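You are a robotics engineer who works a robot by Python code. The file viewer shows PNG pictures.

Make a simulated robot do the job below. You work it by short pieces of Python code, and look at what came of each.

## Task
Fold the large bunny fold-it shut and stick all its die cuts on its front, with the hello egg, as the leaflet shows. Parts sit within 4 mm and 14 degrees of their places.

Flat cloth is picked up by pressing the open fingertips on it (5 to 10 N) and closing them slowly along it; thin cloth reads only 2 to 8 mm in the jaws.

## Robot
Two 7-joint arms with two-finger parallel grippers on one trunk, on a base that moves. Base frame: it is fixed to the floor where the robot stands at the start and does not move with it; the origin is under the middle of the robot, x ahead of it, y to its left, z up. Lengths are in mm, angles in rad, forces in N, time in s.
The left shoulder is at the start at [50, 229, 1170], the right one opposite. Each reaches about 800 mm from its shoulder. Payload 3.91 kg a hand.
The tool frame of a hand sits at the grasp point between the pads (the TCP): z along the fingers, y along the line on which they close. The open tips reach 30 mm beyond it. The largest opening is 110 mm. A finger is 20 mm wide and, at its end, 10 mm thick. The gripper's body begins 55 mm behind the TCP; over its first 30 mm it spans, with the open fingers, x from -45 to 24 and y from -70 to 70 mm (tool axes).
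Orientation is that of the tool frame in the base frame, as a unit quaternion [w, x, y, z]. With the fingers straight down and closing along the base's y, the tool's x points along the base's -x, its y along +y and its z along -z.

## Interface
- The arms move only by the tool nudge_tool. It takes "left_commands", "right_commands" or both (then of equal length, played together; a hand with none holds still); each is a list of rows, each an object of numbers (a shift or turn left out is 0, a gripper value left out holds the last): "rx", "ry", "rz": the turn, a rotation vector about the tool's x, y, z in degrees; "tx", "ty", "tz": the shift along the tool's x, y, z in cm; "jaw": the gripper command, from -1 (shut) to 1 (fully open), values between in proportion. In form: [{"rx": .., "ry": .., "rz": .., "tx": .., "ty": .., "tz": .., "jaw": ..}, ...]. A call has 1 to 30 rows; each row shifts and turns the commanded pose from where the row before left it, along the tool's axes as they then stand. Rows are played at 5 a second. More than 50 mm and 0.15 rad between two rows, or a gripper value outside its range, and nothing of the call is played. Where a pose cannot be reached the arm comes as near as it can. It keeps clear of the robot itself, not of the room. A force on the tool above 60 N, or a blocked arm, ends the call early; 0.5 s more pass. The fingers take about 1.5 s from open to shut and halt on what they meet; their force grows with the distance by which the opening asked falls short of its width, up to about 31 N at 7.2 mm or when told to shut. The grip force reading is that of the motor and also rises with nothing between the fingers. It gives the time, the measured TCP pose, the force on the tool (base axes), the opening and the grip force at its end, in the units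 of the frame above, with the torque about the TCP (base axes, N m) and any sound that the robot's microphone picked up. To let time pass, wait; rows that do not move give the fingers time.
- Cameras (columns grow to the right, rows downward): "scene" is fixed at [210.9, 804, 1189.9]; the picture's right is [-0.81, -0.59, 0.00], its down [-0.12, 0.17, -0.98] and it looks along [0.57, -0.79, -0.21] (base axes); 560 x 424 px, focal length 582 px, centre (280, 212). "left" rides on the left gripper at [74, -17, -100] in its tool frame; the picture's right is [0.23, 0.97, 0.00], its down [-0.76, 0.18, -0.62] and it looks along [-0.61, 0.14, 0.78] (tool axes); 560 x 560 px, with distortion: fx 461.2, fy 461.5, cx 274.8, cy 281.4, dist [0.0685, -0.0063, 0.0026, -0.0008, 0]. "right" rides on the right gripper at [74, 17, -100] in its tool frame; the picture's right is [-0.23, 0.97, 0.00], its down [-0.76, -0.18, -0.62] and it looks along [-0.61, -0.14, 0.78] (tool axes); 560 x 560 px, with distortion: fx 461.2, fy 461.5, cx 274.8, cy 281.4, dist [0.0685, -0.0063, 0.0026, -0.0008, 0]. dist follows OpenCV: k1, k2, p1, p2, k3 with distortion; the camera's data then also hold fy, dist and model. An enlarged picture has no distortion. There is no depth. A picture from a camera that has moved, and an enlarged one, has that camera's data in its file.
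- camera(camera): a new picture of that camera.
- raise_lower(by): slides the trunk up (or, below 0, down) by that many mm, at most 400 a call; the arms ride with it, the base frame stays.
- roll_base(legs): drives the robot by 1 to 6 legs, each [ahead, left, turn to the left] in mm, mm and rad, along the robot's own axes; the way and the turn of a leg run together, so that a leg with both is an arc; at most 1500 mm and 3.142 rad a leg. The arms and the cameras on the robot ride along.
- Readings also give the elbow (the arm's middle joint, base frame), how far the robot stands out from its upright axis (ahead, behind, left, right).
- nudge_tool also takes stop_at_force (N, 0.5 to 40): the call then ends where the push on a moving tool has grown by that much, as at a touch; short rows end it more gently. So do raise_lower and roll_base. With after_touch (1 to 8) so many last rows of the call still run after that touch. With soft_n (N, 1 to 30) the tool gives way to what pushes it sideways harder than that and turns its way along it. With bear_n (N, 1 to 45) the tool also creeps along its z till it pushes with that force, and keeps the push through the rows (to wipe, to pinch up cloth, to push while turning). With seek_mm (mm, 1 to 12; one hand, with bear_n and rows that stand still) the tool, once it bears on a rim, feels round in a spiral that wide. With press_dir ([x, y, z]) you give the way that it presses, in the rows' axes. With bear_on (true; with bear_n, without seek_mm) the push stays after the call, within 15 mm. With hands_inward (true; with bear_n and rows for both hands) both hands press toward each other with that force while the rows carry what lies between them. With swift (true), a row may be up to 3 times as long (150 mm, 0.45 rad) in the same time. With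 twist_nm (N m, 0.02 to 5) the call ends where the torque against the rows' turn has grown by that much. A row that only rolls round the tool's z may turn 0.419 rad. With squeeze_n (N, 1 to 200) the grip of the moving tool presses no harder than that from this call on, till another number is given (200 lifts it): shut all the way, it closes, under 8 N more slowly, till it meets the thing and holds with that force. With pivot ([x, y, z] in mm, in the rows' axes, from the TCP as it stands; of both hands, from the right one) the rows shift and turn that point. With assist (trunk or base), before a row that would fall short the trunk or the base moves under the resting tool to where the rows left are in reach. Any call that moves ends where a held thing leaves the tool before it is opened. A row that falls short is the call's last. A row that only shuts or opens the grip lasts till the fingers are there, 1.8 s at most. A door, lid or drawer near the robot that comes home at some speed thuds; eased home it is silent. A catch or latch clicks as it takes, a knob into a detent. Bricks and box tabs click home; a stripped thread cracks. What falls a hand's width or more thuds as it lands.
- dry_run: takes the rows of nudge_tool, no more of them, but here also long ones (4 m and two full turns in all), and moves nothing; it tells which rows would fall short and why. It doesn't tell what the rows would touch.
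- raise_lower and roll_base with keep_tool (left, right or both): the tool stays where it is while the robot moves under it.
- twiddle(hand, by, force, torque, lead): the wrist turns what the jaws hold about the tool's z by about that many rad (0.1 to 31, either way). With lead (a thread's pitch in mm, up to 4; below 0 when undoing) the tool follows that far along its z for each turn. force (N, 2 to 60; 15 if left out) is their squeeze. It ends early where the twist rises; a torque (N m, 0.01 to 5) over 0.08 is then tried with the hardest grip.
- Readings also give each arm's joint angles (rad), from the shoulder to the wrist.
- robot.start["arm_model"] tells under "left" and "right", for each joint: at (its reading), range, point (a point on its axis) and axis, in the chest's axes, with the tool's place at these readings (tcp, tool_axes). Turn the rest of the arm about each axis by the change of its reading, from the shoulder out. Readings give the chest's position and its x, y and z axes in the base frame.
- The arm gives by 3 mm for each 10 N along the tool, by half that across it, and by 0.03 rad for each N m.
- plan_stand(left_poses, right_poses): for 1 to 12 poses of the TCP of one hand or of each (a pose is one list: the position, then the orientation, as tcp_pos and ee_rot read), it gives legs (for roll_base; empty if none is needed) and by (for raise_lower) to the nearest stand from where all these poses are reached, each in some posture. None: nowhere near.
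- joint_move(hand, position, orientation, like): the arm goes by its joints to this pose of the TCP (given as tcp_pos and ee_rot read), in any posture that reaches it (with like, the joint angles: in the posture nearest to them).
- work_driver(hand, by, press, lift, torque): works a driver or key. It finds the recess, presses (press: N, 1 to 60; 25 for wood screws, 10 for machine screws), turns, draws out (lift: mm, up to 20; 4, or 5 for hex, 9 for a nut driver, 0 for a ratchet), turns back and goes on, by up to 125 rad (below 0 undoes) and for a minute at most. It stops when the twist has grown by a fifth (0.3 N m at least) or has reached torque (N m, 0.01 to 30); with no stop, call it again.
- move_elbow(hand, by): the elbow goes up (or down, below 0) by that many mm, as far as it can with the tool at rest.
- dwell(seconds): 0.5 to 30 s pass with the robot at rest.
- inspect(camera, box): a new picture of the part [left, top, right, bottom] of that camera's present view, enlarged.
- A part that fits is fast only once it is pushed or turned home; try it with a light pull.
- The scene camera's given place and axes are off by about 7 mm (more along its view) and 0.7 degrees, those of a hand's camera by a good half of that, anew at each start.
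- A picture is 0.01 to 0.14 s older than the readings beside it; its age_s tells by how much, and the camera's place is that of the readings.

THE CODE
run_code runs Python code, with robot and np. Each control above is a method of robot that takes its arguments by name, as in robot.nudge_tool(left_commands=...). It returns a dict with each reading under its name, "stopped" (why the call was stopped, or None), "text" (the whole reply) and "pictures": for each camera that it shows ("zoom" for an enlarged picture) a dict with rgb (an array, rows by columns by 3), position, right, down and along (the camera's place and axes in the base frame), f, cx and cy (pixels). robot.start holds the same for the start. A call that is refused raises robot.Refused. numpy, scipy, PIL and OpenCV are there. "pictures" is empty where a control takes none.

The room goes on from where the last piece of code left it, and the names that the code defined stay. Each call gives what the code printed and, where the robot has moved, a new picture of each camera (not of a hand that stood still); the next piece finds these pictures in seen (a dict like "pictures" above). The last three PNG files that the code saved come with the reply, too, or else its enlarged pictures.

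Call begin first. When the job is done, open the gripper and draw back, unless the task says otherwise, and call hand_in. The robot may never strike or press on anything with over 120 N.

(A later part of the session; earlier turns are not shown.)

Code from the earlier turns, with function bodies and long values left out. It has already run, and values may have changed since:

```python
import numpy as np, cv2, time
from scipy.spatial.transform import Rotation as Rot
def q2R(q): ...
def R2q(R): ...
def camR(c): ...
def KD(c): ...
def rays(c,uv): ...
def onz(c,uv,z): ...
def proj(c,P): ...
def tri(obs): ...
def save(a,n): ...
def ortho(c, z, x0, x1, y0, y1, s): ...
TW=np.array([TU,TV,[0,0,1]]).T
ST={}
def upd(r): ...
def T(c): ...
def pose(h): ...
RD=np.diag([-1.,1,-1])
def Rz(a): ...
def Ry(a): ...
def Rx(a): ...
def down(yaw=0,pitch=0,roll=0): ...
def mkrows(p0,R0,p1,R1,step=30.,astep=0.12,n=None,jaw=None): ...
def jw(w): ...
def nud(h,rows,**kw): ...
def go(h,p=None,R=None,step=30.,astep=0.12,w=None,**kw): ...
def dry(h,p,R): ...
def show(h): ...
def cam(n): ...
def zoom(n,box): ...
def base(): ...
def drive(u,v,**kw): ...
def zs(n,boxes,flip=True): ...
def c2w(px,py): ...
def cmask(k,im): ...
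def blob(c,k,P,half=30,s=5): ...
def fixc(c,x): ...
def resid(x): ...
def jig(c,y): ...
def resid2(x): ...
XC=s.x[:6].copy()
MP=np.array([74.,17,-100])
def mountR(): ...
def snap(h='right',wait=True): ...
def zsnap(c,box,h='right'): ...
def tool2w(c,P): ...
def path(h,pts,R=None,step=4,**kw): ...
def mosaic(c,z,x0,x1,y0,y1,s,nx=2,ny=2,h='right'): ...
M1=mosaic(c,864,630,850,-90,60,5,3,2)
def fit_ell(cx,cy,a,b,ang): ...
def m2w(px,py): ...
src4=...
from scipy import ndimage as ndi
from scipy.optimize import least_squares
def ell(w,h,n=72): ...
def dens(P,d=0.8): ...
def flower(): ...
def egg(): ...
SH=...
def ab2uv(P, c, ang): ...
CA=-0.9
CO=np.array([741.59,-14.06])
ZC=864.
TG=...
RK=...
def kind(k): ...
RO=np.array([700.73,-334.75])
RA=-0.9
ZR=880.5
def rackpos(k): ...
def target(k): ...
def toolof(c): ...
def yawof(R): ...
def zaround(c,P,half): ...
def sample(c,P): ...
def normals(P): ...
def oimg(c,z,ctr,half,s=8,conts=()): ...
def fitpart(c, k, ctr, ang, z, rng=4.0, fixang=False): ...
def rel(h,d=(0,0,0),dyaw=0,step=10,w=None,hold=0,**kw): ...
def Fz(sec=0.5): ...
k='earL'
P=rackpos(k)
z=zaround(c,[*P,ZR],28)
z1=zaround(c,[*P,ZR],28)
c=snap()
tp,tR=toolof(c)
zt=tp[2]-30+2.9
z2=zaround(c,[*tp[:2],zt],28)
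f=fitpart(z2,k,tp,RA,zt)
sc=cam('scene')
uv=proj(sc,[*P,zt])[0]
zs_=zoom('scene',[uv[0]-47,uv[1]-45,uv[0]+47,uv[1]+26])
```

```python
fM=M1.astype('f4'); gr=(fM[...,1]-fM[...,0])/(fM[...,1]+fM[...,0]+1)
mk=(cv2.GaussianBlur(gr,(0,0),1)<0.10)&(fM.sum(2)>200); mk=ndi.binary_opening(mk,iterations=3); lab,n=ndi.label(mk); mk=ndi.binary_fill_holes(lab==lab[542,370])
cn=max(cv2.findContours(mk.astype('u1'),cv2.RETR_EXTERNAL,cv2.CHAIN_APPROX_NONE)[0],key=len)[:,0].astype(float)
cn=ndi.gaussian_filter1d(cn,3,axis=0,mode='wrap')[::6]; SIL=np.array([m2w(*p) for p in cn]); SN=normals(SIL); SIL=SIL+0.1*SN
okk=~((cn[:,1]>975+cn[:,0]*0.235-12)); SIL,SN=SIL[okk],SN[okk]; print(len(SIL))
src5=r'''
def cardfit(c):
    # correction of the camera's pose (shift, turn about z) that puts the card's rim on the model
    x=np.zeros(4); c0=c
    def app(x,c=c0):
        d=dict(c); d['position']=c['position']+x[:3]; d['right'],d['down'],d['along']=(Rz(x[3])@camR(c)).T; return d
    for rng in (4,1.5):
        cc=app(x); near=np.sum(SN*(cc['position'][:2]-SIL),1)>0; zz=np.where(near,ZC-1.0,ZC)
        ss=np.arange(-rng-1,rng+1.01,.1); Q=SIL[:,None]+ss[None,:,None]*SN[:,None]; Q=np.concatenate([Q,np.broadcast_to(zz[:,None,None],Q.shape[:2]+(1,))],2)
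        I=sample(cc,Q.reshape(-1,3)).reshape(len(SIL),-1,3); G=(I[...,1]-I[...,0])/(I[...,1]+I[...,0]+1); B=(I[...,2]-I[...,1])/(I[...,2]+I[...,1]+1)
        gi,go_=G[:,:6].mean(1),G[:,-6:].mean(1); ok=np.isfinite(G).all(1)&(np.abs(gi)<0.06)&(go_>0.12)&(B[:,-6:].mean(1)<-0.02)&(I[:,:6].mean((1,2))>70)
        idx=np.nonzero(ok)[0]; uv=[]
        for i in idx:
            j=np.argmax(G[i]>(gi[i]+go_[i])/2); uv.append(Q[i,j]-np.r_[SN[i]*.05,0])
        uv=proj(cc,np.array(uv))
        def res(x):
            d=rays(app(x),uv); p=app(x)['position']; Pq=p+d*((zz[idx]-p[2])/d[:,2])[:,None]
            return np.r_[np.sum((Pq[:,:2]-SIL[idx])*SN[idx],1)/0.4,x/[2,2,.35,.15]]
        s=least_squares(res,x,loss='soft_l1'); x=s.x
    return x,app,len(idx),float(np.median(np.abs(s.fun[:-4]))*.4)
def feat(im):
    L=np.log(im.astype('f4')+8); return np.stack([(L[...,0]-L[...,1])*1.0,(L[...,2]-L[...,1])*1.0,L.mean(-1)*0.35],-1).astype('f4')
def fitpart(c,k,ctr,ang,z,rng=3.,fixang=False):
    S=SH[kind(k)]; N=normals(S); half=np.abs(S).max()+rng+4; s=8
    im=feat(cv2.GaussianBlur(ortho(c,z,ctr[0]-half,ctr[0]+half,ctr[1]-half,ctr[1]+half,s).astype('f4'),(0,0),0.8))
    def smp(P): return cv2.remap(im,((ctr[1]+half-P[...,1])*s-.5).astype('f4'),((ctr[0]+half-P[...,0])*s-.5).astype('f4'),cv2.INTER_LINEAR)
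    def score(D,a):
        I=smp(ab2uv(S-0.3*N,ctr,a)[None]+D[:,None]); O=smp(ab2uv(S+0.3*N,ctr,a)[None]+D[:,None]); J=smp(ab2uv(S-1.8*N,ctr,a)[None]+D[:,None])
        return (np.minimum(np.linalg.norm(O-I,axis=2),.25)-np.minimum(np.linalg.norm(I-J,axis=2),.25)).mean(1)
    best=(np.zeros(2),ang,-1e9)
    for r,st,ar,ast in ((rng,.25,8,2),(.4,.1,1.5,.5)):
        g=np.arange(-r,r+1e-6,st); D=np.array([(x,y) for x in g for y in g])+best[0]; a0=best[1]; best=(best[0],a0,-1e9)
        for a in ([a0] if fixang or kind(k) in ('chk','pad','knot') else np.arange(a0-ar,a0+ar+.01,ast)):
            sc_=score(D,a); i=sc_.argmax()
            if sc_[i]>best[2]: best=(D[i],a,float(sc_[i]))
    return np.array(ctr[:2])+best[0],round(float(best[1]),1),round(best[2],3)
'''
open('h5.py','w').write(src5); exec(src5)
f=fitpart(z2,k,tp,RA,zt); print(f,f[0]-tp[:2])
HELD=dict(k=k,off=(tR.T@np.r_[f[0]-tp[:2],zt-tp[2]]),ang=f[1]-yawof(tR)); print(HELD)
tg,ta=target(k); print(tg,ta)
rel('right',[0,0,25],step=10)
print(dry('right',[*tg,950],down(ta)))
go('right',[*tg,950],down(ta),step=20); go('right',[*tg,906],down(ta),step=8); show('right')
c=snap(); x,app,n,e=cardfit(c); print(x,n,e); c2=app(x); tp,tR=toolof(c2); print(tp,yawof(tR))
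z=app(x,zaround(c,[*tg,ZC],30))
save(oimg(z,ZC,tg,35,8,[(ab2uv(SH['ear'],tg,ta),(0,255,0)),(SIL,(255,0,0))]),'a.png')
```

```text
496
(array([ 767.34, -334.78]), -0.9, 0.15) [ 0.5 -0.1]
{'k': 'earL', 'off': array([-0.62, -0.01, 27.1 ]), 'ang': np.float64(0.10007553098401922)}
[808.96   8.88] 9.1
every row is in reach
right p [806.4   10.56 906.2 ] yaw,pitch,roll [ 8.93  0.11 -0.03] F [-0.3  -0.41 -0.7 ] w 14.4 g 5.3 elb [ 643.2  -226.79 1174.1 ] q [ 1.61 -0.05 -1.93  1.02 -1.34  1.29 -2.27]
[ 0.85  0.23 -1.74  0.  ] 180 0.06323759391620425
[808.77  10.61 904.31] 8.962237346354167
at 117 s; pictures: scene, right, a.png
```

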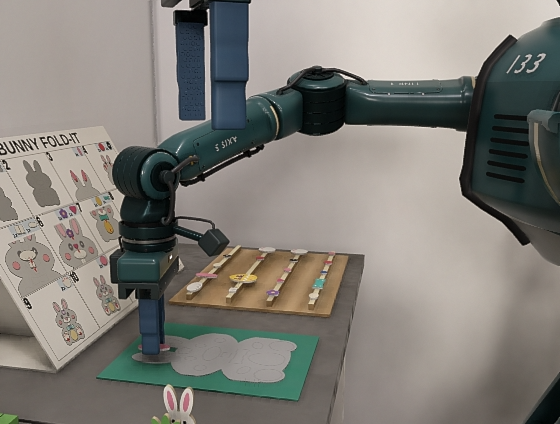

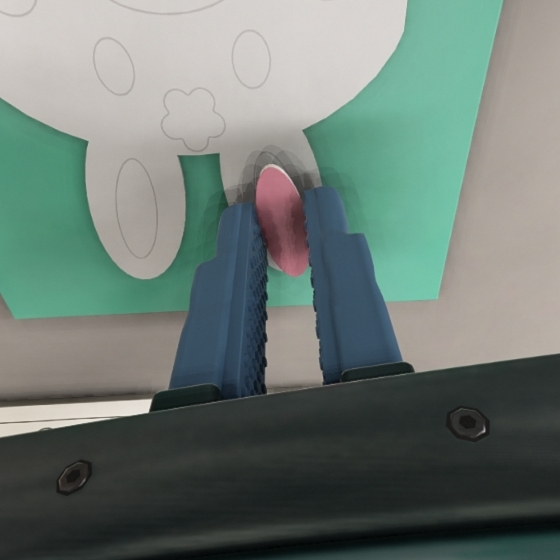

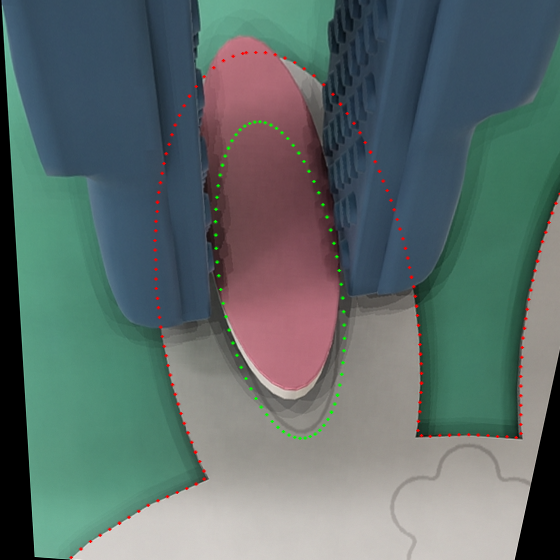

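```python
def aim(k,verbose=True):
    tg,ta=target(k); c=snap(); x,app,n,e=cardfit(c); c2=app(x); tp,tR=toolof(c2)
    pc=tp+tR@HELD['off']; pa=yawof(tR)+HELD['ang']; d=tg-pc[:2]; da=(ta-pa+180)%360-180
    if kind(k) in ('chk','pad','knot'): da=0
    if verbose: print('aim',k,'err',d,round(da,1),'tool z',round(tp[2],2),'read z',round(pose('right')[0][2],2),'fit',x,n,round(e,2))
    return d,da,tp,c,x,app
d,da,tp,*_=aim(k); rel('right',[*d,-6],step=2)
d,da,tp,*_=aim(k)
if np.linalg.norm(d)>0.5: rel('right',[*d,0],step=2); d,da,tp,*_=aim(k)
r=rel('right',[0,0,-8],step=0.5,stop_at_force=2.5); show('right'); d,da,tp,c,x,app=aim(k)
z=app(x,zaround(c,[*tg,ZC],30)); a=z['rgb']
r=nud('right',[{}]*6,bear_n=5); show('right'); print(r['text'][:60], r['right_mean force'])
d,da,tp,c,x,app=aim(k)
z=app(x,zaround(c,[*tg,ZC],30))
save(np.hstack([a,z['rgb'],oimg(z,ZC+3.5,tg,35,8,[(ab2uv(SH['ear'],tg,ta),(0,255,0))])]),'a.png')
```

```text
aim earL err [-0.46 -1.68] 0.1 tool z 904.28 read z 906.0 fit [ 0.82  0.21 -1.76  0.  ] 180 0.06
aim earL err [-0.86 -0.26] 0.0 tool z 898.9 read z 900.3 fit [ 0.36 -0.26 -1.96  0.04] 180 0.06
aim earL err [ 0.08 -0.01] 0.0 tool z 899.01 read z 900.4 fit [ 0.43 -1.06 -1.72 -0.02] 186 0.05
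STOPPED stopped in row 12 (right hand): the force on the tool changed by as much as was asked; the commanded pose now lies on the row's line, as far along as the tool got
right p [804.54   8.67 893.6 ] yaw,pitch,roll [ 8.93 -0.03 -0.11] F [-0.08 -0.18  0.5 ] w 14.4 g 5.6 elb [ 637.95 -230.75 1170.  ] q [ 1.59 -0.04 -1.94  1.03 -1.36  1.27 -2.27]
aim earL err [0.92 0.36] 0.0 tool z 893.14 read z 893.6 fit [ 1.1  -0.36 -1.94 -0.09] 180 0.05
right p [804.67   8.49 893.5 ] yaw,pitch,roll [ 8.93 -0.    0.  ] F [-0.12  0.94  3.9 ] w 14.4 g 5.5 elb [ 640.65 -228.25 1172.7 ] q [ 1.59 -0.04 -1.94  1.03 -1.36  1.27 -2.27]
clock: 124.5
left_tcp_pos: [492.5, 495.9, 1198.3]
left_ee_ro [-1.98, -0.29, 4.52]
aim earL err [0.88 0.4 ] 0.0 tool z 893.08 read z 893.5 fit [ 0.27  0.3  -1.74  0.02] 180 0.05
at 125 s; pictures: scene, right, a.png
```

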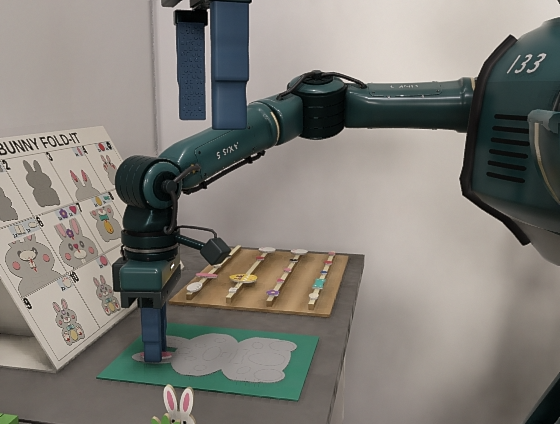

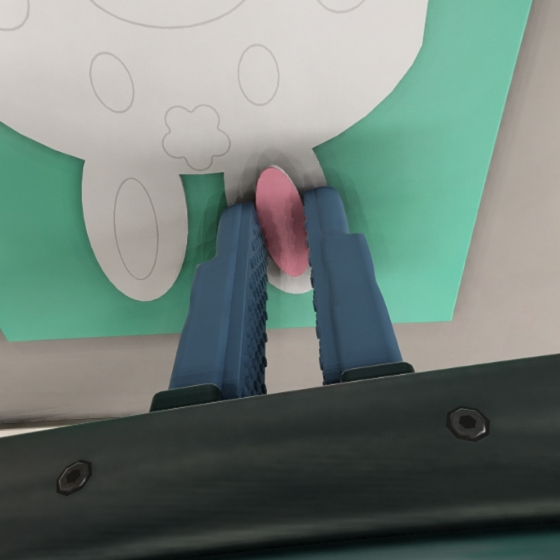

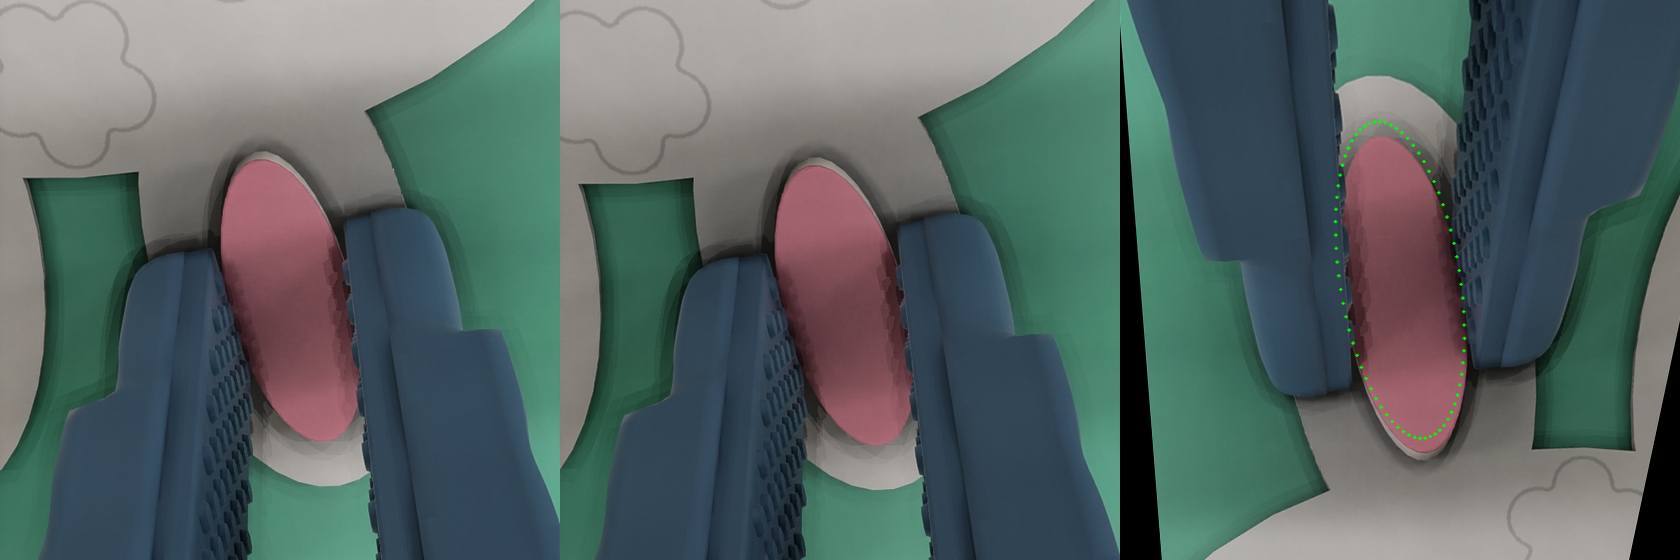

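```python
XC[2]+=1.3; ZR=880.
print(Fz())
nud('right',[dict(jaw=jw(22))]+[{}]*2); show('right')
rel('right',[0,0,4],step=1); rel('right',[0,0,12],step=4)
def check(k,zt=None,half=30,fit=True):
    tg,ta=target(k); zt=zt or ZC+3.3*(2 if kind(k) in ('nose','knot','pad') else 1)
    c=snap(); x,app,n,e=cardfit(c); z=app(x,zaround(c,[*tg,zt],half)); f=fitpart(z,k,tg,ta,zt,rng=4)
    print('check',k,'off',f[0]-tg,'ang',round(f[1]-ta,1),'score',f[2],'rim',n,round(e,2))
    return oimg(z,zt,tg,35,8,[(ab2uv(SH[kind(k)],tg,ta),(0,255,0)),(ab2uv(SH[kind(k)],f[0],f[1])[::3],(0,0,255))]),f
a,f=check(k)
def press(k,force=8,zt=None,d0=(0,0)):
    tg,ta=target(k); zt=zt or ZC+3.3*(2 if kind(k) in ('nose','knot','pad') else 1)
    nud('right',[dict(jaw=jw(0.5))]+[{}]*1)
    c=snap(); x,app,n,e=cardfit(c); tp,tR=toolof(app(x))
    rel('right',[*(tg+np.array(d0)-tp[:2]),zt+30+2.5-tp[2]],step=3)
    r=rel('right',[0,0,-6],step=0.5,stop_at_force=2.5); ok=bool(r['stopped'])
    if ok:
        r=nud('right',[{}]*8,bear_n=force); c=cam('right'); c['tp'],c['tR']=pose('right'); c=fixc(c,XC); x,app,n,e=cardfit(c); tp,tR=toolof(app(x))
        print('pressed',k,r['right_mean force'],'tip z',round(tp[2]-30,1),'at',tp[:2]-tg)
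    rel('right',[0,0,5],step=1.5); rel('right',[0,0,15],step=6,w=45,hold=1)
    return ok
press(k,d0=f[0]-target(k)[0]); b,f=check(k)
save(np.hstack([a,b]),'a.png')
```

```text
[-0.33  1.09  3.8 ]
right p [806.81   5.74 894.5 ] yaw,pitch,roll [ 9.18  0.08 -0.51] F [-1.52 -3.04  3.9 ] w 21.8 g 0.1 elb [ 642.35 -229.82 1170.1 ] q [ 1.59 -0.04 -1.94  1.02 -1.36  1.27 -2.27]
check earL off [-1.75 -0.35] ang 0.0 score 0.227 rim 203 0.05
STOPPED stopped in row 8 (right hand): the force on the tool changed by as much as was asked; the commanded pose now lies on the row's line, as far along as the tool got
pressed earL [-1.24, -0.17, 7.32] tip z 867.9 at [-1.76 -0.55]
check earL off [-1.6  -0.35] ang 0.0 score 0.227 rim 219 0.06
at 138 s; pictures: scene, right, a.png
```

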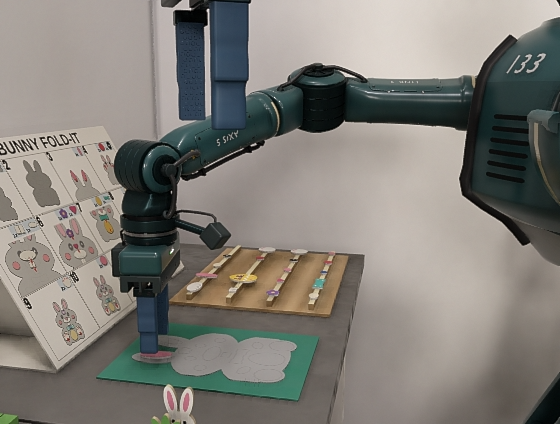

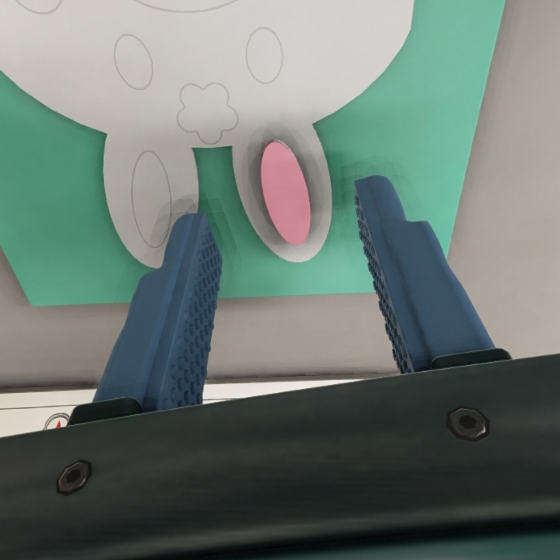

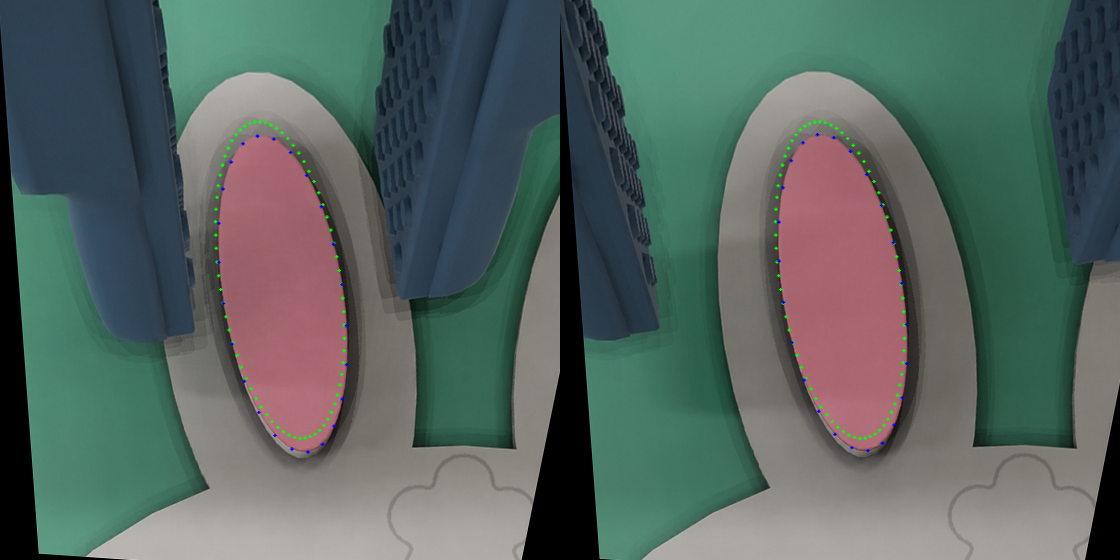

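```python
tg,ta=target(k); ax=ab2uv([0,1],[0,0],ta)[0]
nud('right',[dict(jaw=jw(0.5))]+[{}])
c=snap(); x,app,n,e=cardfit(c); tp,tR=toolof(app(x))
st=f[0]-ax*33.5
rel('right',[*(st-tp[:2]),900-tp[2]],step=4)
c=snap(); x,app,n,e=cardfit(c); tp,tR=toolof(app(x))
rel('right',[*(st-tp[:2]),895.5-tp[2]],step=1,stop_at_force=2.5)
c=snap(); x,app,n,e=cardfit(c); tp,tR=toolof(app(x)); gap=(f[0]-tp[:2])@ax-30; print(tp,'gap',gap,Fz())
r=rel('right',[*(ax*(gap+2.0)),0],step=0.3,stop_at_force=2); print(Fz())
c=snap(); x,app,n,e=cardfit(c); tp,tR=toolof(app(x)); print(tp,'gap',(f[0]-tp[:2])@ax-30,x)
rel('right',[*(-ax*2),1],step=1); rel('right',[0,0,20],step=5); rel('right',[*(ax*25),0],w=45,step=5)
b,f=check(k); save(b,'a.png')
```

```text
[775.07   2.69 895.51] gap 2.805898505917284 [-0.12  0.09  0.07]
STOPPED stopped in row 14 (right hand): the force on the tool changed by as much as was asked; the commanded pose now lies on the row's line, as far along as the tool got
[-0.65 -0.14 -0.02]
[777.57   4.41 895.52] gap 0.06806489421502704 [ 0.24  0.56 -1.05 -0.03]
check earL off [-1.6  -0.35] ang 0.0 score 0.23 rim 223 0.05
at 156 s; pictures: scene, right, a.png
```

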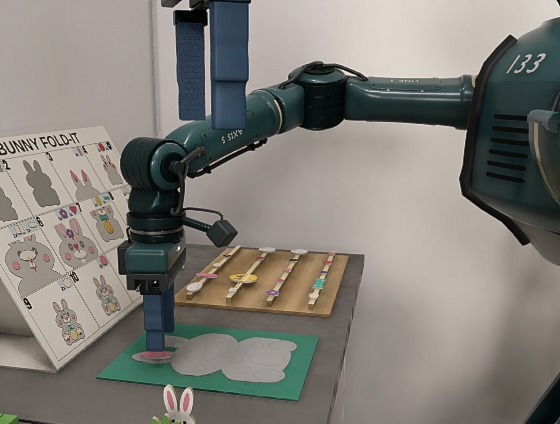

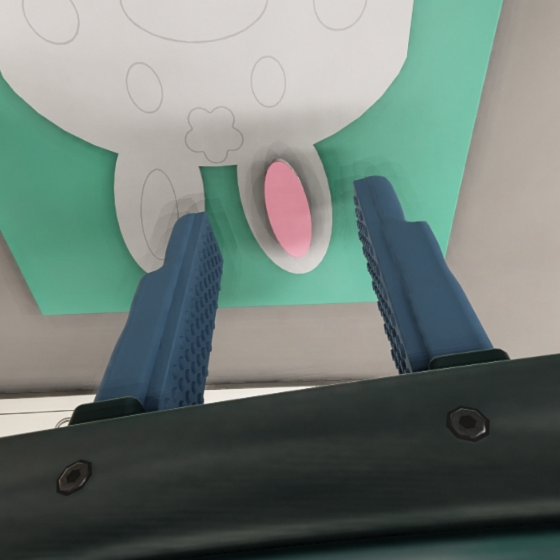

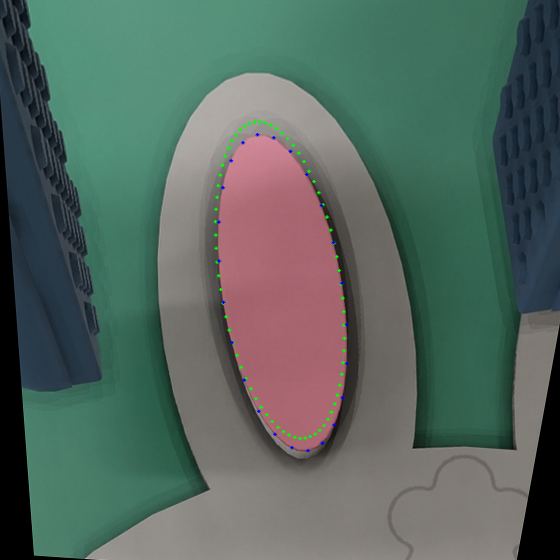

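```python
src6=r'''
TH=3.5
def settle_to(p,R,tol=1.5):
    go('right',p,R,step=20); upd(robot.dwell(seconds=0.5))
    p0,R0=pose('right')
    if np.linalg.norm(p0-p)>tol or np.degrees(Rot.from_matrix(R0.T@R).magnitude())>0.45: go('right',p,R,step=4)
def travel(uv,yaw,zend,w=None,zs=945):
    p,R=pose('right')
    if p[2]<zs-3: rel('right',[0,0,zs-p[2]],step=10)
    d=dry('right',[*uv,zs],down(yaw))
    if 'every row' not in d: raise RuntimeError(d)
    r=go('right',[*uv,zs],down(yaw),step=22,astep=0.11,w=w)
    if r['stopped']: raise RuntimeError(r['stopped'])
    settle_to(np.array([*uv,zend]),down(yaw))
def gwidth(k,gy):
    S=ab2uv(SH[kind(k)],[0,0],0); y=(Rz(gy)@[0,1,0])[:2]; s=S@y; return s.max()-s.min(),(s.max()+s.min())/2*y
def rackaim(k,gy,xo,zt=None):
    P=rackpos(k); c=snap(); tp,tR=toolof(c); zt=zt or ZR
    z=zaround(c,[*P,zt],np.abs(SH[kind(k)]).max()+8); f=fitpart(z,k,P,RA,zt,rng=3.5,fixang=True)
    want=f[0]+gwidth(k,gy)[1]-xo*tR[:2,0]
    print('rack',k,'seen',f[0]-P,f[2],'move',want-tp[:2],'z',round(tp[2],1),pose('right')[0][2])
    return want-tp[:2],tp,oimg(z,zt,P,35,8,[(ab2uv(SH[kind(k)],f[0],f[1]),(0,255,0))])
def pick(k,gy=0,xo=0,touch=None,sq=8):
    P=rackpos(k); yaw=RA+gy; wd,mid=gwidth(k,gy); R=down(yaw); Pt=P+mid-xo*R[:2,0]
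    if touch is None:
        travel(Pt,yaw,917,w=wd+12); print(ST['stands out'])
        d,tp,im=rackaim(k,gy,xo); rel('right',[*d,912.5-tp[2]],step=2)
        d,tp,im=rackaim(k,gy,xo); rel('right',[*d,-3],step=1.5,stop_at_force=3)
        r=rel('right',[0,0,-7],step=0.5,stop_at_force=2.5)
        print('touch z',pose('right')[0][2])
        if not r['stopped'] or pose('right')[0][2]>908.6: raise RuntimeError('no good touch')
        rel('right',[0,0,0.9],step=1)
    else:
        Q=ab2uv([touch,0],P,RA)[0]; travel(Q,yaw,914,w=1); print(ST['stands out'])
        r=rel('right',[0,0,-11],step=0.5,stop_at_force=2.5); z0=pose('right')[0][2]; print('touch z',z0)
        if not r['stopped'] or z0>908.6: raise RuntimeError('no good touch')
        rel('right',[0,0,8],step=2); rel('right',[*(Pt-Q),0],step=6,w=wd+12,hold=2)
        d,tp,im=rackaim(k,gy,xo); rel('right',[*d,-2],step=2)
        d,tp,im=rackaim(k,gy,xo); rel('right',[*d,-5.2],step=1,stop_at_force=3); print('grip z',pose('right')[0][2])
    nud('right',[dict(jaw=-1)]+[{}]*4,squeeze_n=sq); print('width',ST['right_width'],'of',round(wd,1),'F',np.array(ST['right_force'])@TW)
    rel('right',[0,0,4],step=0.6); rel('right',[0,0,16],step=4)
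    im2=held(k,gy,-mid+xo*R[:2,0])
    return np.hstack([im,im2])
def held(k,gy,guess):
    global HELD
    c=snap(); tp,tR=toolof(c); zt=tp[2]-27.1; ctr=(tp+tR@[0,0,27.1])[:2]+guess
    z=zaround(c,[*ctr,zt],np.abs(SH[kind(k)]).max()+8); f=fitpart(z,k,ctr,yawof(tR)-gy,zt,rng=3)
    HELD=dict(k=k,off=tR.T@np.r_[f[0]-tp[:2],zt-tp[2]],ang=f[1]-yawof(tR),w=ST['right_width']); print('held',HELD,f[2])
    return oimg(z,zt,ctr,35,8,[(ab2uv(SH[kind(k)],f[0],f[1]),(0,255,0))])
def level(k): return 1 if kind(k) in ('nose','knot','pad') else 0
def aim(k,verbose=True):
    tg,ta=target(k); c=snap(); x,app,n,e=cardfit(c); c2=app(x); tp,tR=toolof(c2)
    pc=tp+tR@HELD['off']; pa=yawof(tR)+HELD['ang']; d=tg-pc[:2]; da=(ta-pa+180)%360-180
    if verbose: print('aim',k,'err',d,round(da,1),'z',round(tp[2],2),'fit',x,n,round(e,2))
    if n<40 or e>0.3: raise RuntimeError('poor card fit')
    return d,da,tp,c,x,app
def hover(k):
    tg,ta=target(k); yaw=ta-HELD['ang']; zc=894.5+TH*level(k); R=down(yaw)
    travel(tg-(R@HELD['off'])[:2],yaw,zc+12)
    d,da,tp,*_=aim(k); rel('right',[*d,zc+6-tp[2]],dyaw=da if abs(da)>0.7 else 0,step=2)
    d,da,tp,c,x,app=aim(k)
    z=app(x,zaround(c,[*tg,ZC],35)); tp,tR=toolof(app(x)); tp=tp+np.r_[d,0]; con=[(ab2uv(SH[kind(k)],tg,ta),(0,255,0))]
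    for s_ in (-1,1):
        F=dens([(-10,s_*HELD['w']/2),(10,s_*HELD['w']/2),(10,s_*(HELD['w']/2+10)),(-10,s_*(HELD['w']/2+10))]); con.append(((tp+np.c_[F,np.full(len(F),30)]@tR.T)[:,:2],(255,255,0)))
    return oimg(z,ZC+TH,tg,35,8,con)
def put(k,op=6,force=4):
    zc=894.5+TH*level(k)
    d,da,tp,*_=aim(k); r=rel('right',[*d,zc+2.2-tp[2]],step=1,stop_at_force=3)
    if r['stopped']: raise RuntimeError('early touch')
    for i in range(3):
        d,da,tp,*_=aim(k)
        if np.linalg.norm(d)<0.5 or tp[2]<zc+1.0: break
        rel('right',[*d,0],step=1)
    r=rel('right',[0,0,-5],step=0.4,stop_at_force=2.5)
    if not r['stopped']: raise RuntimeError('no touch')
    d,da,tp,*_=aim(k)
    if tp[2]>zc+1.6: raise RuntimeError('touch too high')
    r=nud('right',[{}]*6,bear_n=force); F=Fz()
    rel('right',[0,0,max(0,F[2])*0.3+0.3],step=0.6); F2=Fz(); print('F',F,F2)
    nud('right',[dict(jaw=jw(HELD['w']+op))]+[{}]*2); print('opened',ST['right_width'],np.array(ST['right_force'])@TW)
    rel('right',[0,0,6],step=1); rel('right',[0,0,8],step=4)
def check(k,half=None):
    tg,ta=target(k); zt=ZC+TH*(1+level(k))
    c=snap(); x,app,n,e=cardfit(c); z=app(x,zaround(c,[*tg,zt],half or np.abs(SH[kind(k)]).max()+10)); f=fitpart(z,k,tg,ta,zt,rng=4)
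    print('check',k,'off',f[0]-tg,'ang',round(f[1]-ta,1),'score',f[2],'rim',n,round(e,2))
    return oimg(z,zt,tg,35,8,[(ab2uv(SH[kind(k)],tg,ta),(0,255,0)),(ab2uv(SH[kind(k)],f[0],f[1])[::3],(0,0,255))]),f
def press(k,force=8,d0=(0,0)):
    tg,ta=target(k); zt=ZC+TH*(1+level(k))
    nud('right',[dict(jaw=jw(0.5))]+[{}]*1)
    c=snap(); x,app,n,e=cardfit(c); tp,tR=toolof(app(x))
    rel('right',[*(tg+np.array(d0)-tp[:2]),zt+30+3-tp[2]],step=3)
    r=rel('right',[0,0,-6],step=0.5,stop_at_force=2.5); ok=bool(r['stopped'])
    if ok:
        r=nud('right',[{}]*10,bear_n=force); c=snap(wait=False); x,app,n,e=cardfit(c); tp,tR=toolof(app(x))
        print('pressed',k,r['right_mean force'],'tip z',round(tp[2]-30,1),'at',tp[:2]-tg)
    rel('right',[0,0,5],step=1.5); rel('right',[0,0,12],step=6,w=60,hold=2)
    return ok
def finish(k,op=6):
    put(k,op); a,f=check(k); off=f[0]-target(k)[0]
    if np.linalg.norm(off)>3: print('NOT PRESSED: off'); return a
    press(k,d0=off); b,f=check(k); return np.hstack([a,b])
'''
open('h6.py','w').write(src6); exec(src6)
_n=nud
def nud(h,rows,**kw):
    r=upd(robot.nudge_tool(**{h+'_commands':rows},**kw))
    if r['stopped'] and 'as much as was asked' not in r['stopped']: print('STOPPED',r['stopped'])
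    elif r['stopped']: print('(touch)')
    return r
save(pick('earR'),'a.png'); show('right')
```

```text
[596.0, 295.0, 548.0, 473.0]
rack earR seen [0.1  0.75] 0.22 move [0.61 1.31] z 918.6 917.1
rack earR seen [0.6  2.65] 0.192 move [-1.43 -0.19] z 912.2 912.5
(touch)
touch z 905.1
width 13.9 of 15.0 F [ 0.23 -0.22  0.  ]
held {'k': 'earR', 'off': array([-0.39,  0.41, 27.1 ]), 'ang': np.float64(-0.012263325565778471), 'w': 13.9} 0.1
right p [ 830.25 -277.24  926.3 ] yaw,pitch,roll [-1.11 -0.11  0.02] F [-0.3  -0.41  0.3 ] w 13.9 g 5.8 elb [ 586.5  -437.06 1196.4 ] q [ 1.71  0.66 -1.96  1.35 -1.39  1.3  -2.48]
at 173 s; pictures: scene, right, a.png
```

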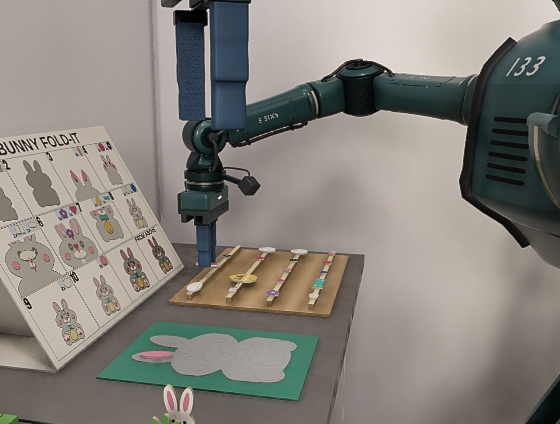

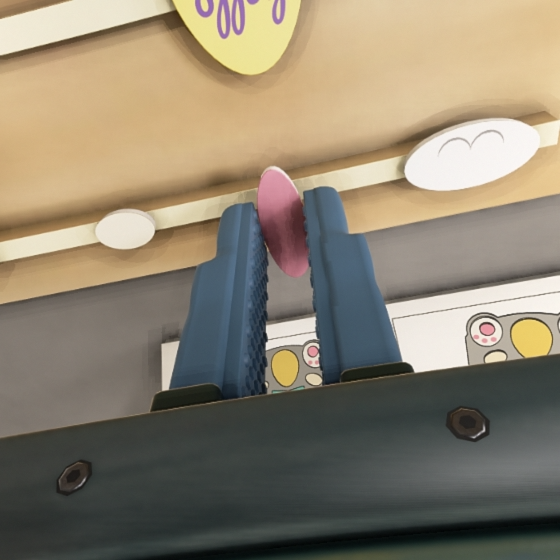

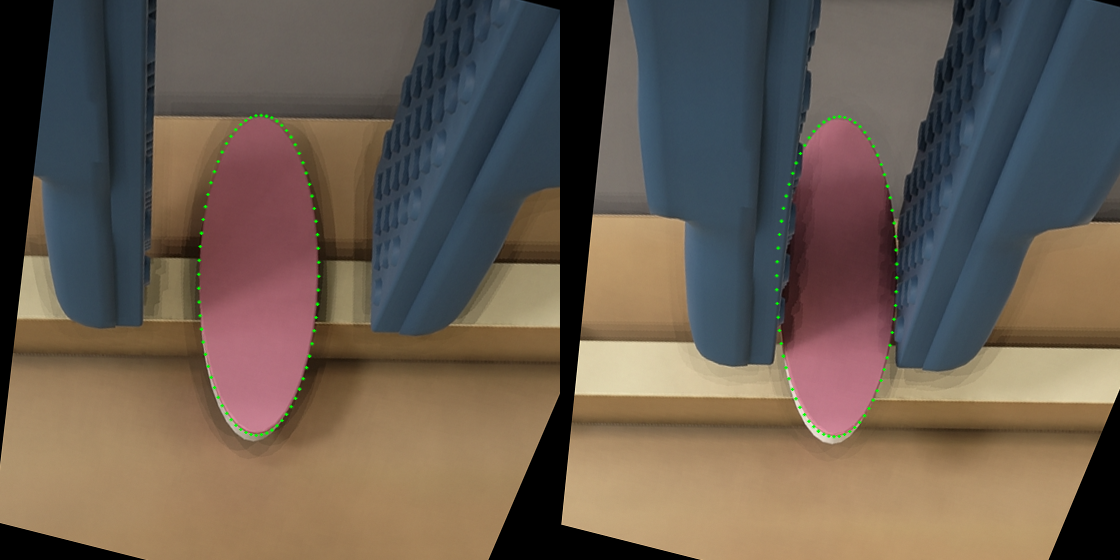

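```python
a=hover('earR'); b=finish('earR'); save(np.hstack([a,b]),'a.png')
```

```text
aim earR err [-1.7   0.12] 0.1 z 907.18 fit [ 0.26  1.   -0.35  0.06] 191 0.05
aim earR err [ 0.78 -0.57] 0.1 z 900.59 fit [ 0.36  0.64 -0.53 -0.03] 197 0.06
aim earR err [ 0.7  -0.54] 0.1 z 900.67 fit [ 0.32  0.65 -0.57 -0.03] 195 0.06
aim earR err [-0.16 -0.82] 0.2 z 896.71 fit [ 1.83  0.92 -1.24  0.06] 198 0.05
aim earR err [-0.22 -0.8 ] 0.1 z 896.77 fit [ 1.86  0.89 -1.3   0.08] 196 0.06
aim earR err [0.55 0.47] 0.1 z 896.81 fit [ 0.13  0.13 -0.52  0.06] 195 0.05
(touch)
aim earR err [ 0.14 -0.61] 0.1 z 895.53 fit [ 1.    1.27 -1.15  0.07] 196 0.05
F [-0.79 -0.52  3.77] [-0.12 -0.04  2.51]
opened 20.4 [0.57 0.29 1.  ]
check earR off [0.25 0.35] ang -0.5 score 0.222 rim 209 0.05
(touch)
pressed earR [-0.64, -1.25, 6.96] tip z 867.7 at [-0.33  0.16]
check earR off [0.35 0.35] ang -0.5 score 0.221 rim 228 0.05
at 203 s; pictures: scene, right, a.png
```

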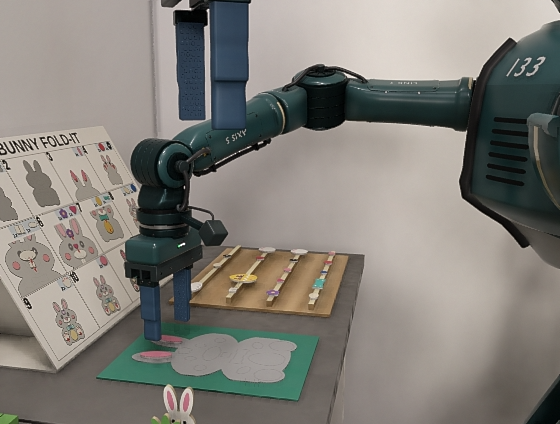

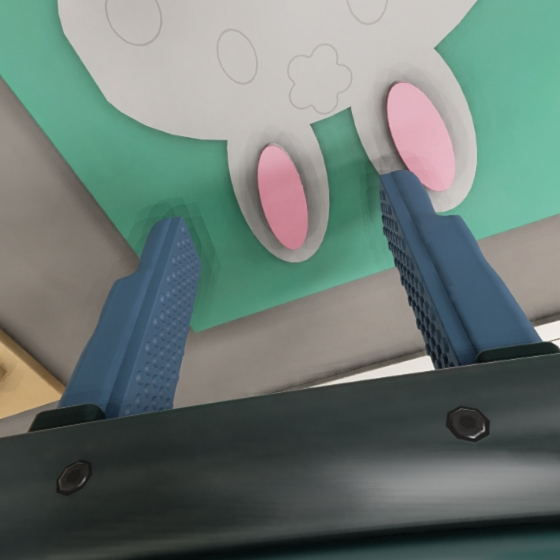

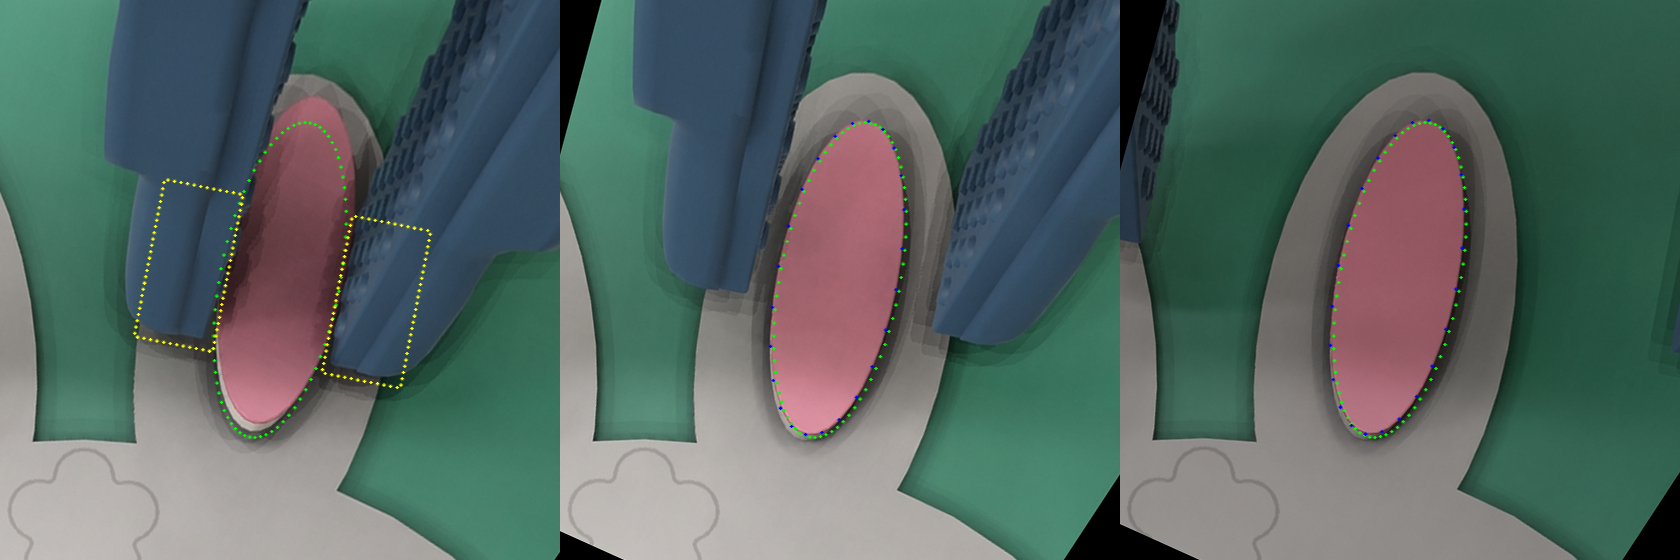

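```python
def job(k,op=6,**kw):
    a=pick(k,**kw); save(a,'a.png')
    if abs(HELD['w']-gwidth(k,kw.get('gy',0))[0])>3: raise RuntimeError('odd width')
    b=hover(k); save(b,'b.png'); c=finish(k,op); save(np.hstack([b,c]),'b.png')
job('chkR')
```

```text
[530.0, 295.0, 548.0, 554.0]
rack chkR seen [ 0.5 -0.1] 0.225 move [-0.35  0.07] z 918.5 917.2
rack chkR seen [ 0.6 -0.1] 0.212 move [-0.17  0.82] z 911.3 910.6
(touch)
touch z 907.2
width 14.7 of 16.0 F [-0.36  0.17  0.4 ]
held {'k': 'chkR', 'off': array([ 0.1 ,  0.25, 27.1 ]), 'ang': np.float64(0.030683767421855634), 'w': 14.7} 0.095
aim chkR err [-1.63 -1.36] -0.2 z 907.07 fit [ 0.94  1.2  -0.45  0.04] 202 0.05
aim chkR err [ 0.16 -0.11] -0.2 z 901.21 fit [ 1.32  0.93 -0.94  0.05] 177 0.05
aim chkR err [ 0.09 -0.08] -0.2 z 901.3 fit [ 1.29  0.95 -0.85  0.05] 177 0.05
aim chkR err [ 0.03 -0.03] -0.2 z 896.39 fit [1.05 0.69 0.45 0.04] 165 0.06
(touch)
aim chkR err [-0.84 -0.16] -0.1 z 895.84 fit [1.62 0.65 0.34 0.03] 164 0.06
F [-0.02 -3.43  4.64] [-0.16  0.05  0.16]
opened 20.4 [-0.08 -0.18 -0.1 ]
check chkR off [1.6  0.65] ang 0.0 score 0.228 rim 239 0.06
(touch)
pressed chkR [-0.55, -1.29, 7.82] tip z 868.1 at [ 2.03 -0.28]
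check chkR off [1.85 0.75] ang 0.0 score 0.229 rim 225 0.05
at 251 s; pictures: scene, right, a.png, b.png
```

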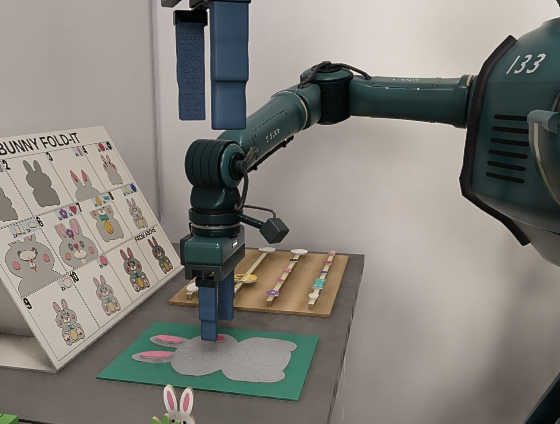

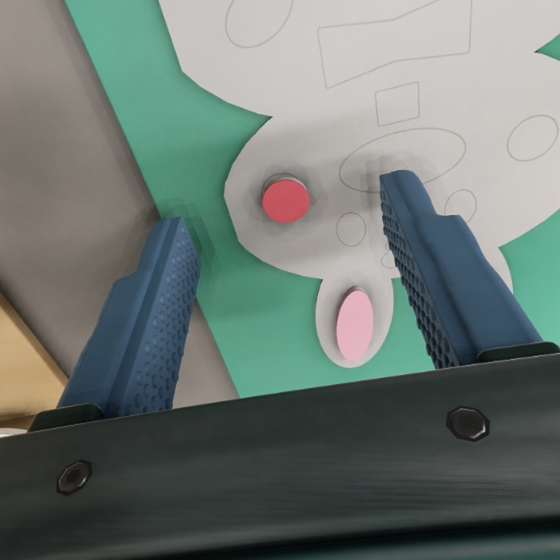

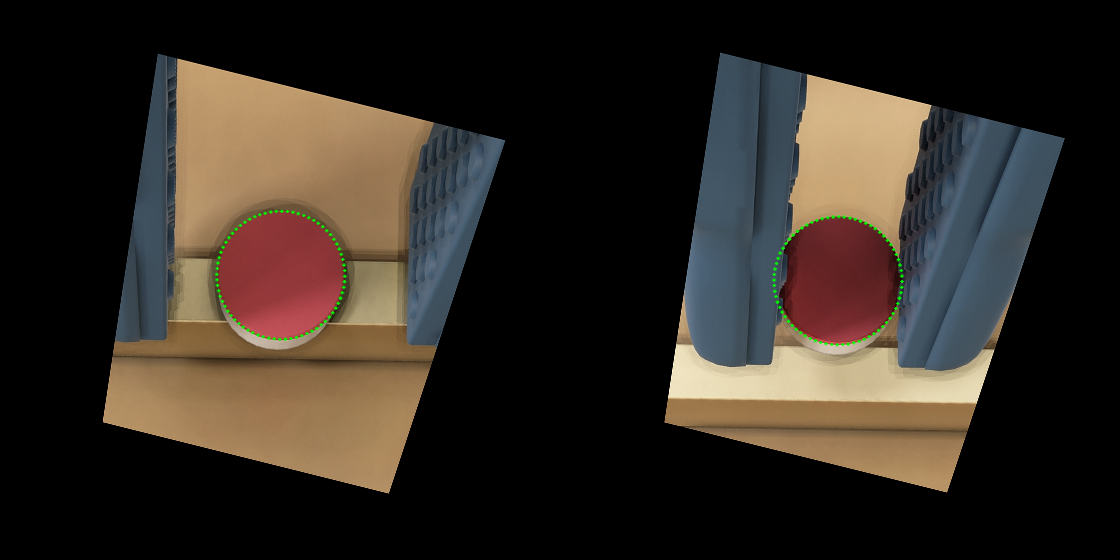

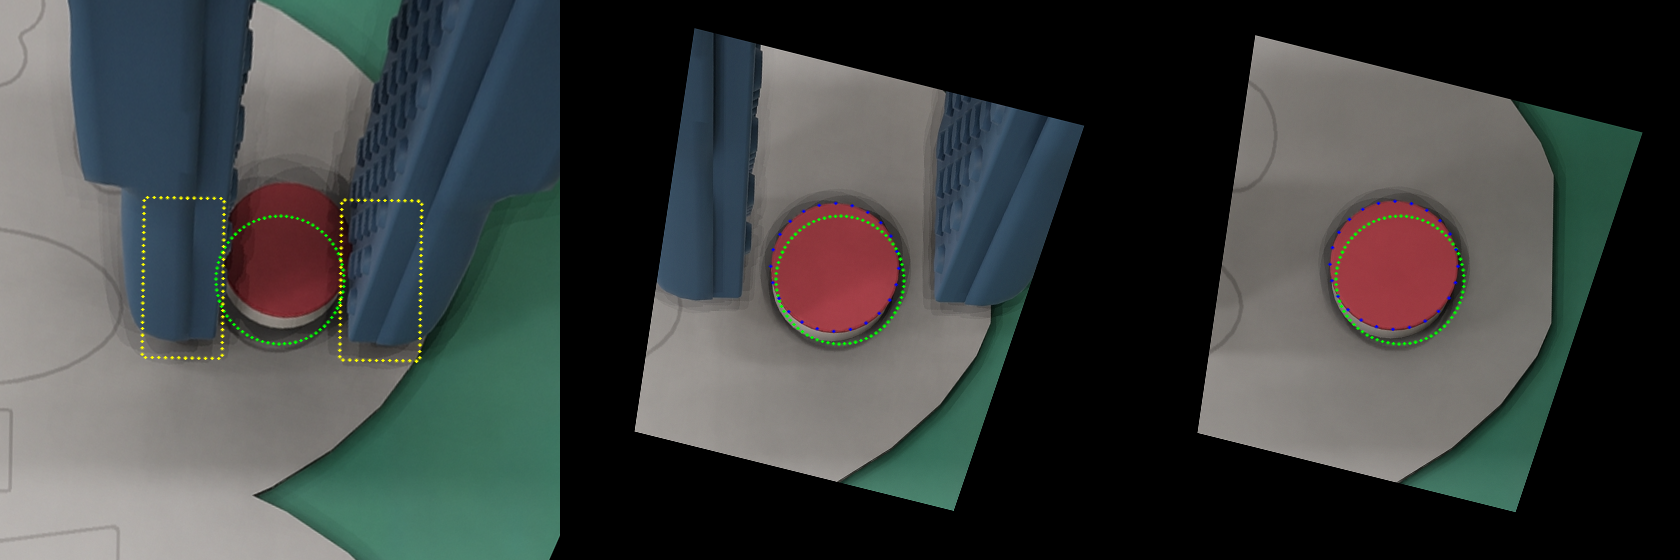

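```python
src6=src6.replace('27.1','28.0').replace('894.5','895.4').replace('TH=3.5','TH=3.8').replace("np.abs(SH[kind(k)]).max()+10","np.abs(SH[kind(k)]).max()+14")
exec(src6); ZR=880.2
job('chkL')
```

```text
[421.0, 295.0, 548.0, 597.0]
rack chkL seen [1.65 0.1 ] 0.228 move [-0.92 -0.87] z 919.4 917.8
rack chkL seen [1.75 0.1 ] 0.22 move [-0.32 -1.15] z 911.8 910.9
(touch)
touch z 906.1
width 14.6 of 16.0 F [-0.36 -0.06 -0.5 ]
held {'k': 'chkL', 'off': array([-0.25,  0.1 , 28.  ]), 'ang': np.float64(0.0019937671554867142), 'w': 14.6} 0.097
aim chkL err [-0.54 -0.4 ] 0.4 z 907.64 fit [ 1.03  0.13 -1.48  0.09] 193 0.08
aim chkL err [-0.03  0.69] 0.3 z 901.25 fit [ 0.34  0.41 -0.39  0.06] 156 0.06
aim chkL err [-0.01  0.63] 0.3 z 901.36 fit [ 0.3   0.45 -0.28  0.06] 156 0.05
aim chkL err [-0.04  0.06] 0.4 z 898.62 fit [ 1.26 -0.18 -0.57  0.  ] 148 0.06
(touch)
aim chkL err [-0.28  0.18] 0.3 z 895.51 fit [ 0.26 -0.06 -0.25 -0.01] 140 0.07
F [-0.34 -0.58  4.54] [-0.08 -0.62  2.77]
opened 20.7 [-0.34 -0.5  -0.1 ]
check chkL off [ 0.15 -0.25] ang 0.0 score 0.225 rim 227 0.05
(touch)
pressed chkL [-0.39, -1.32, 7.82] tip z 868.1 at [ 0.54 -0.15]
check chkL off [ 0.15 -0.25] ang 0.0 score 0.227 rim 300 0.07
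at 301 s; pictures: scene, right, a.png, b.png
```

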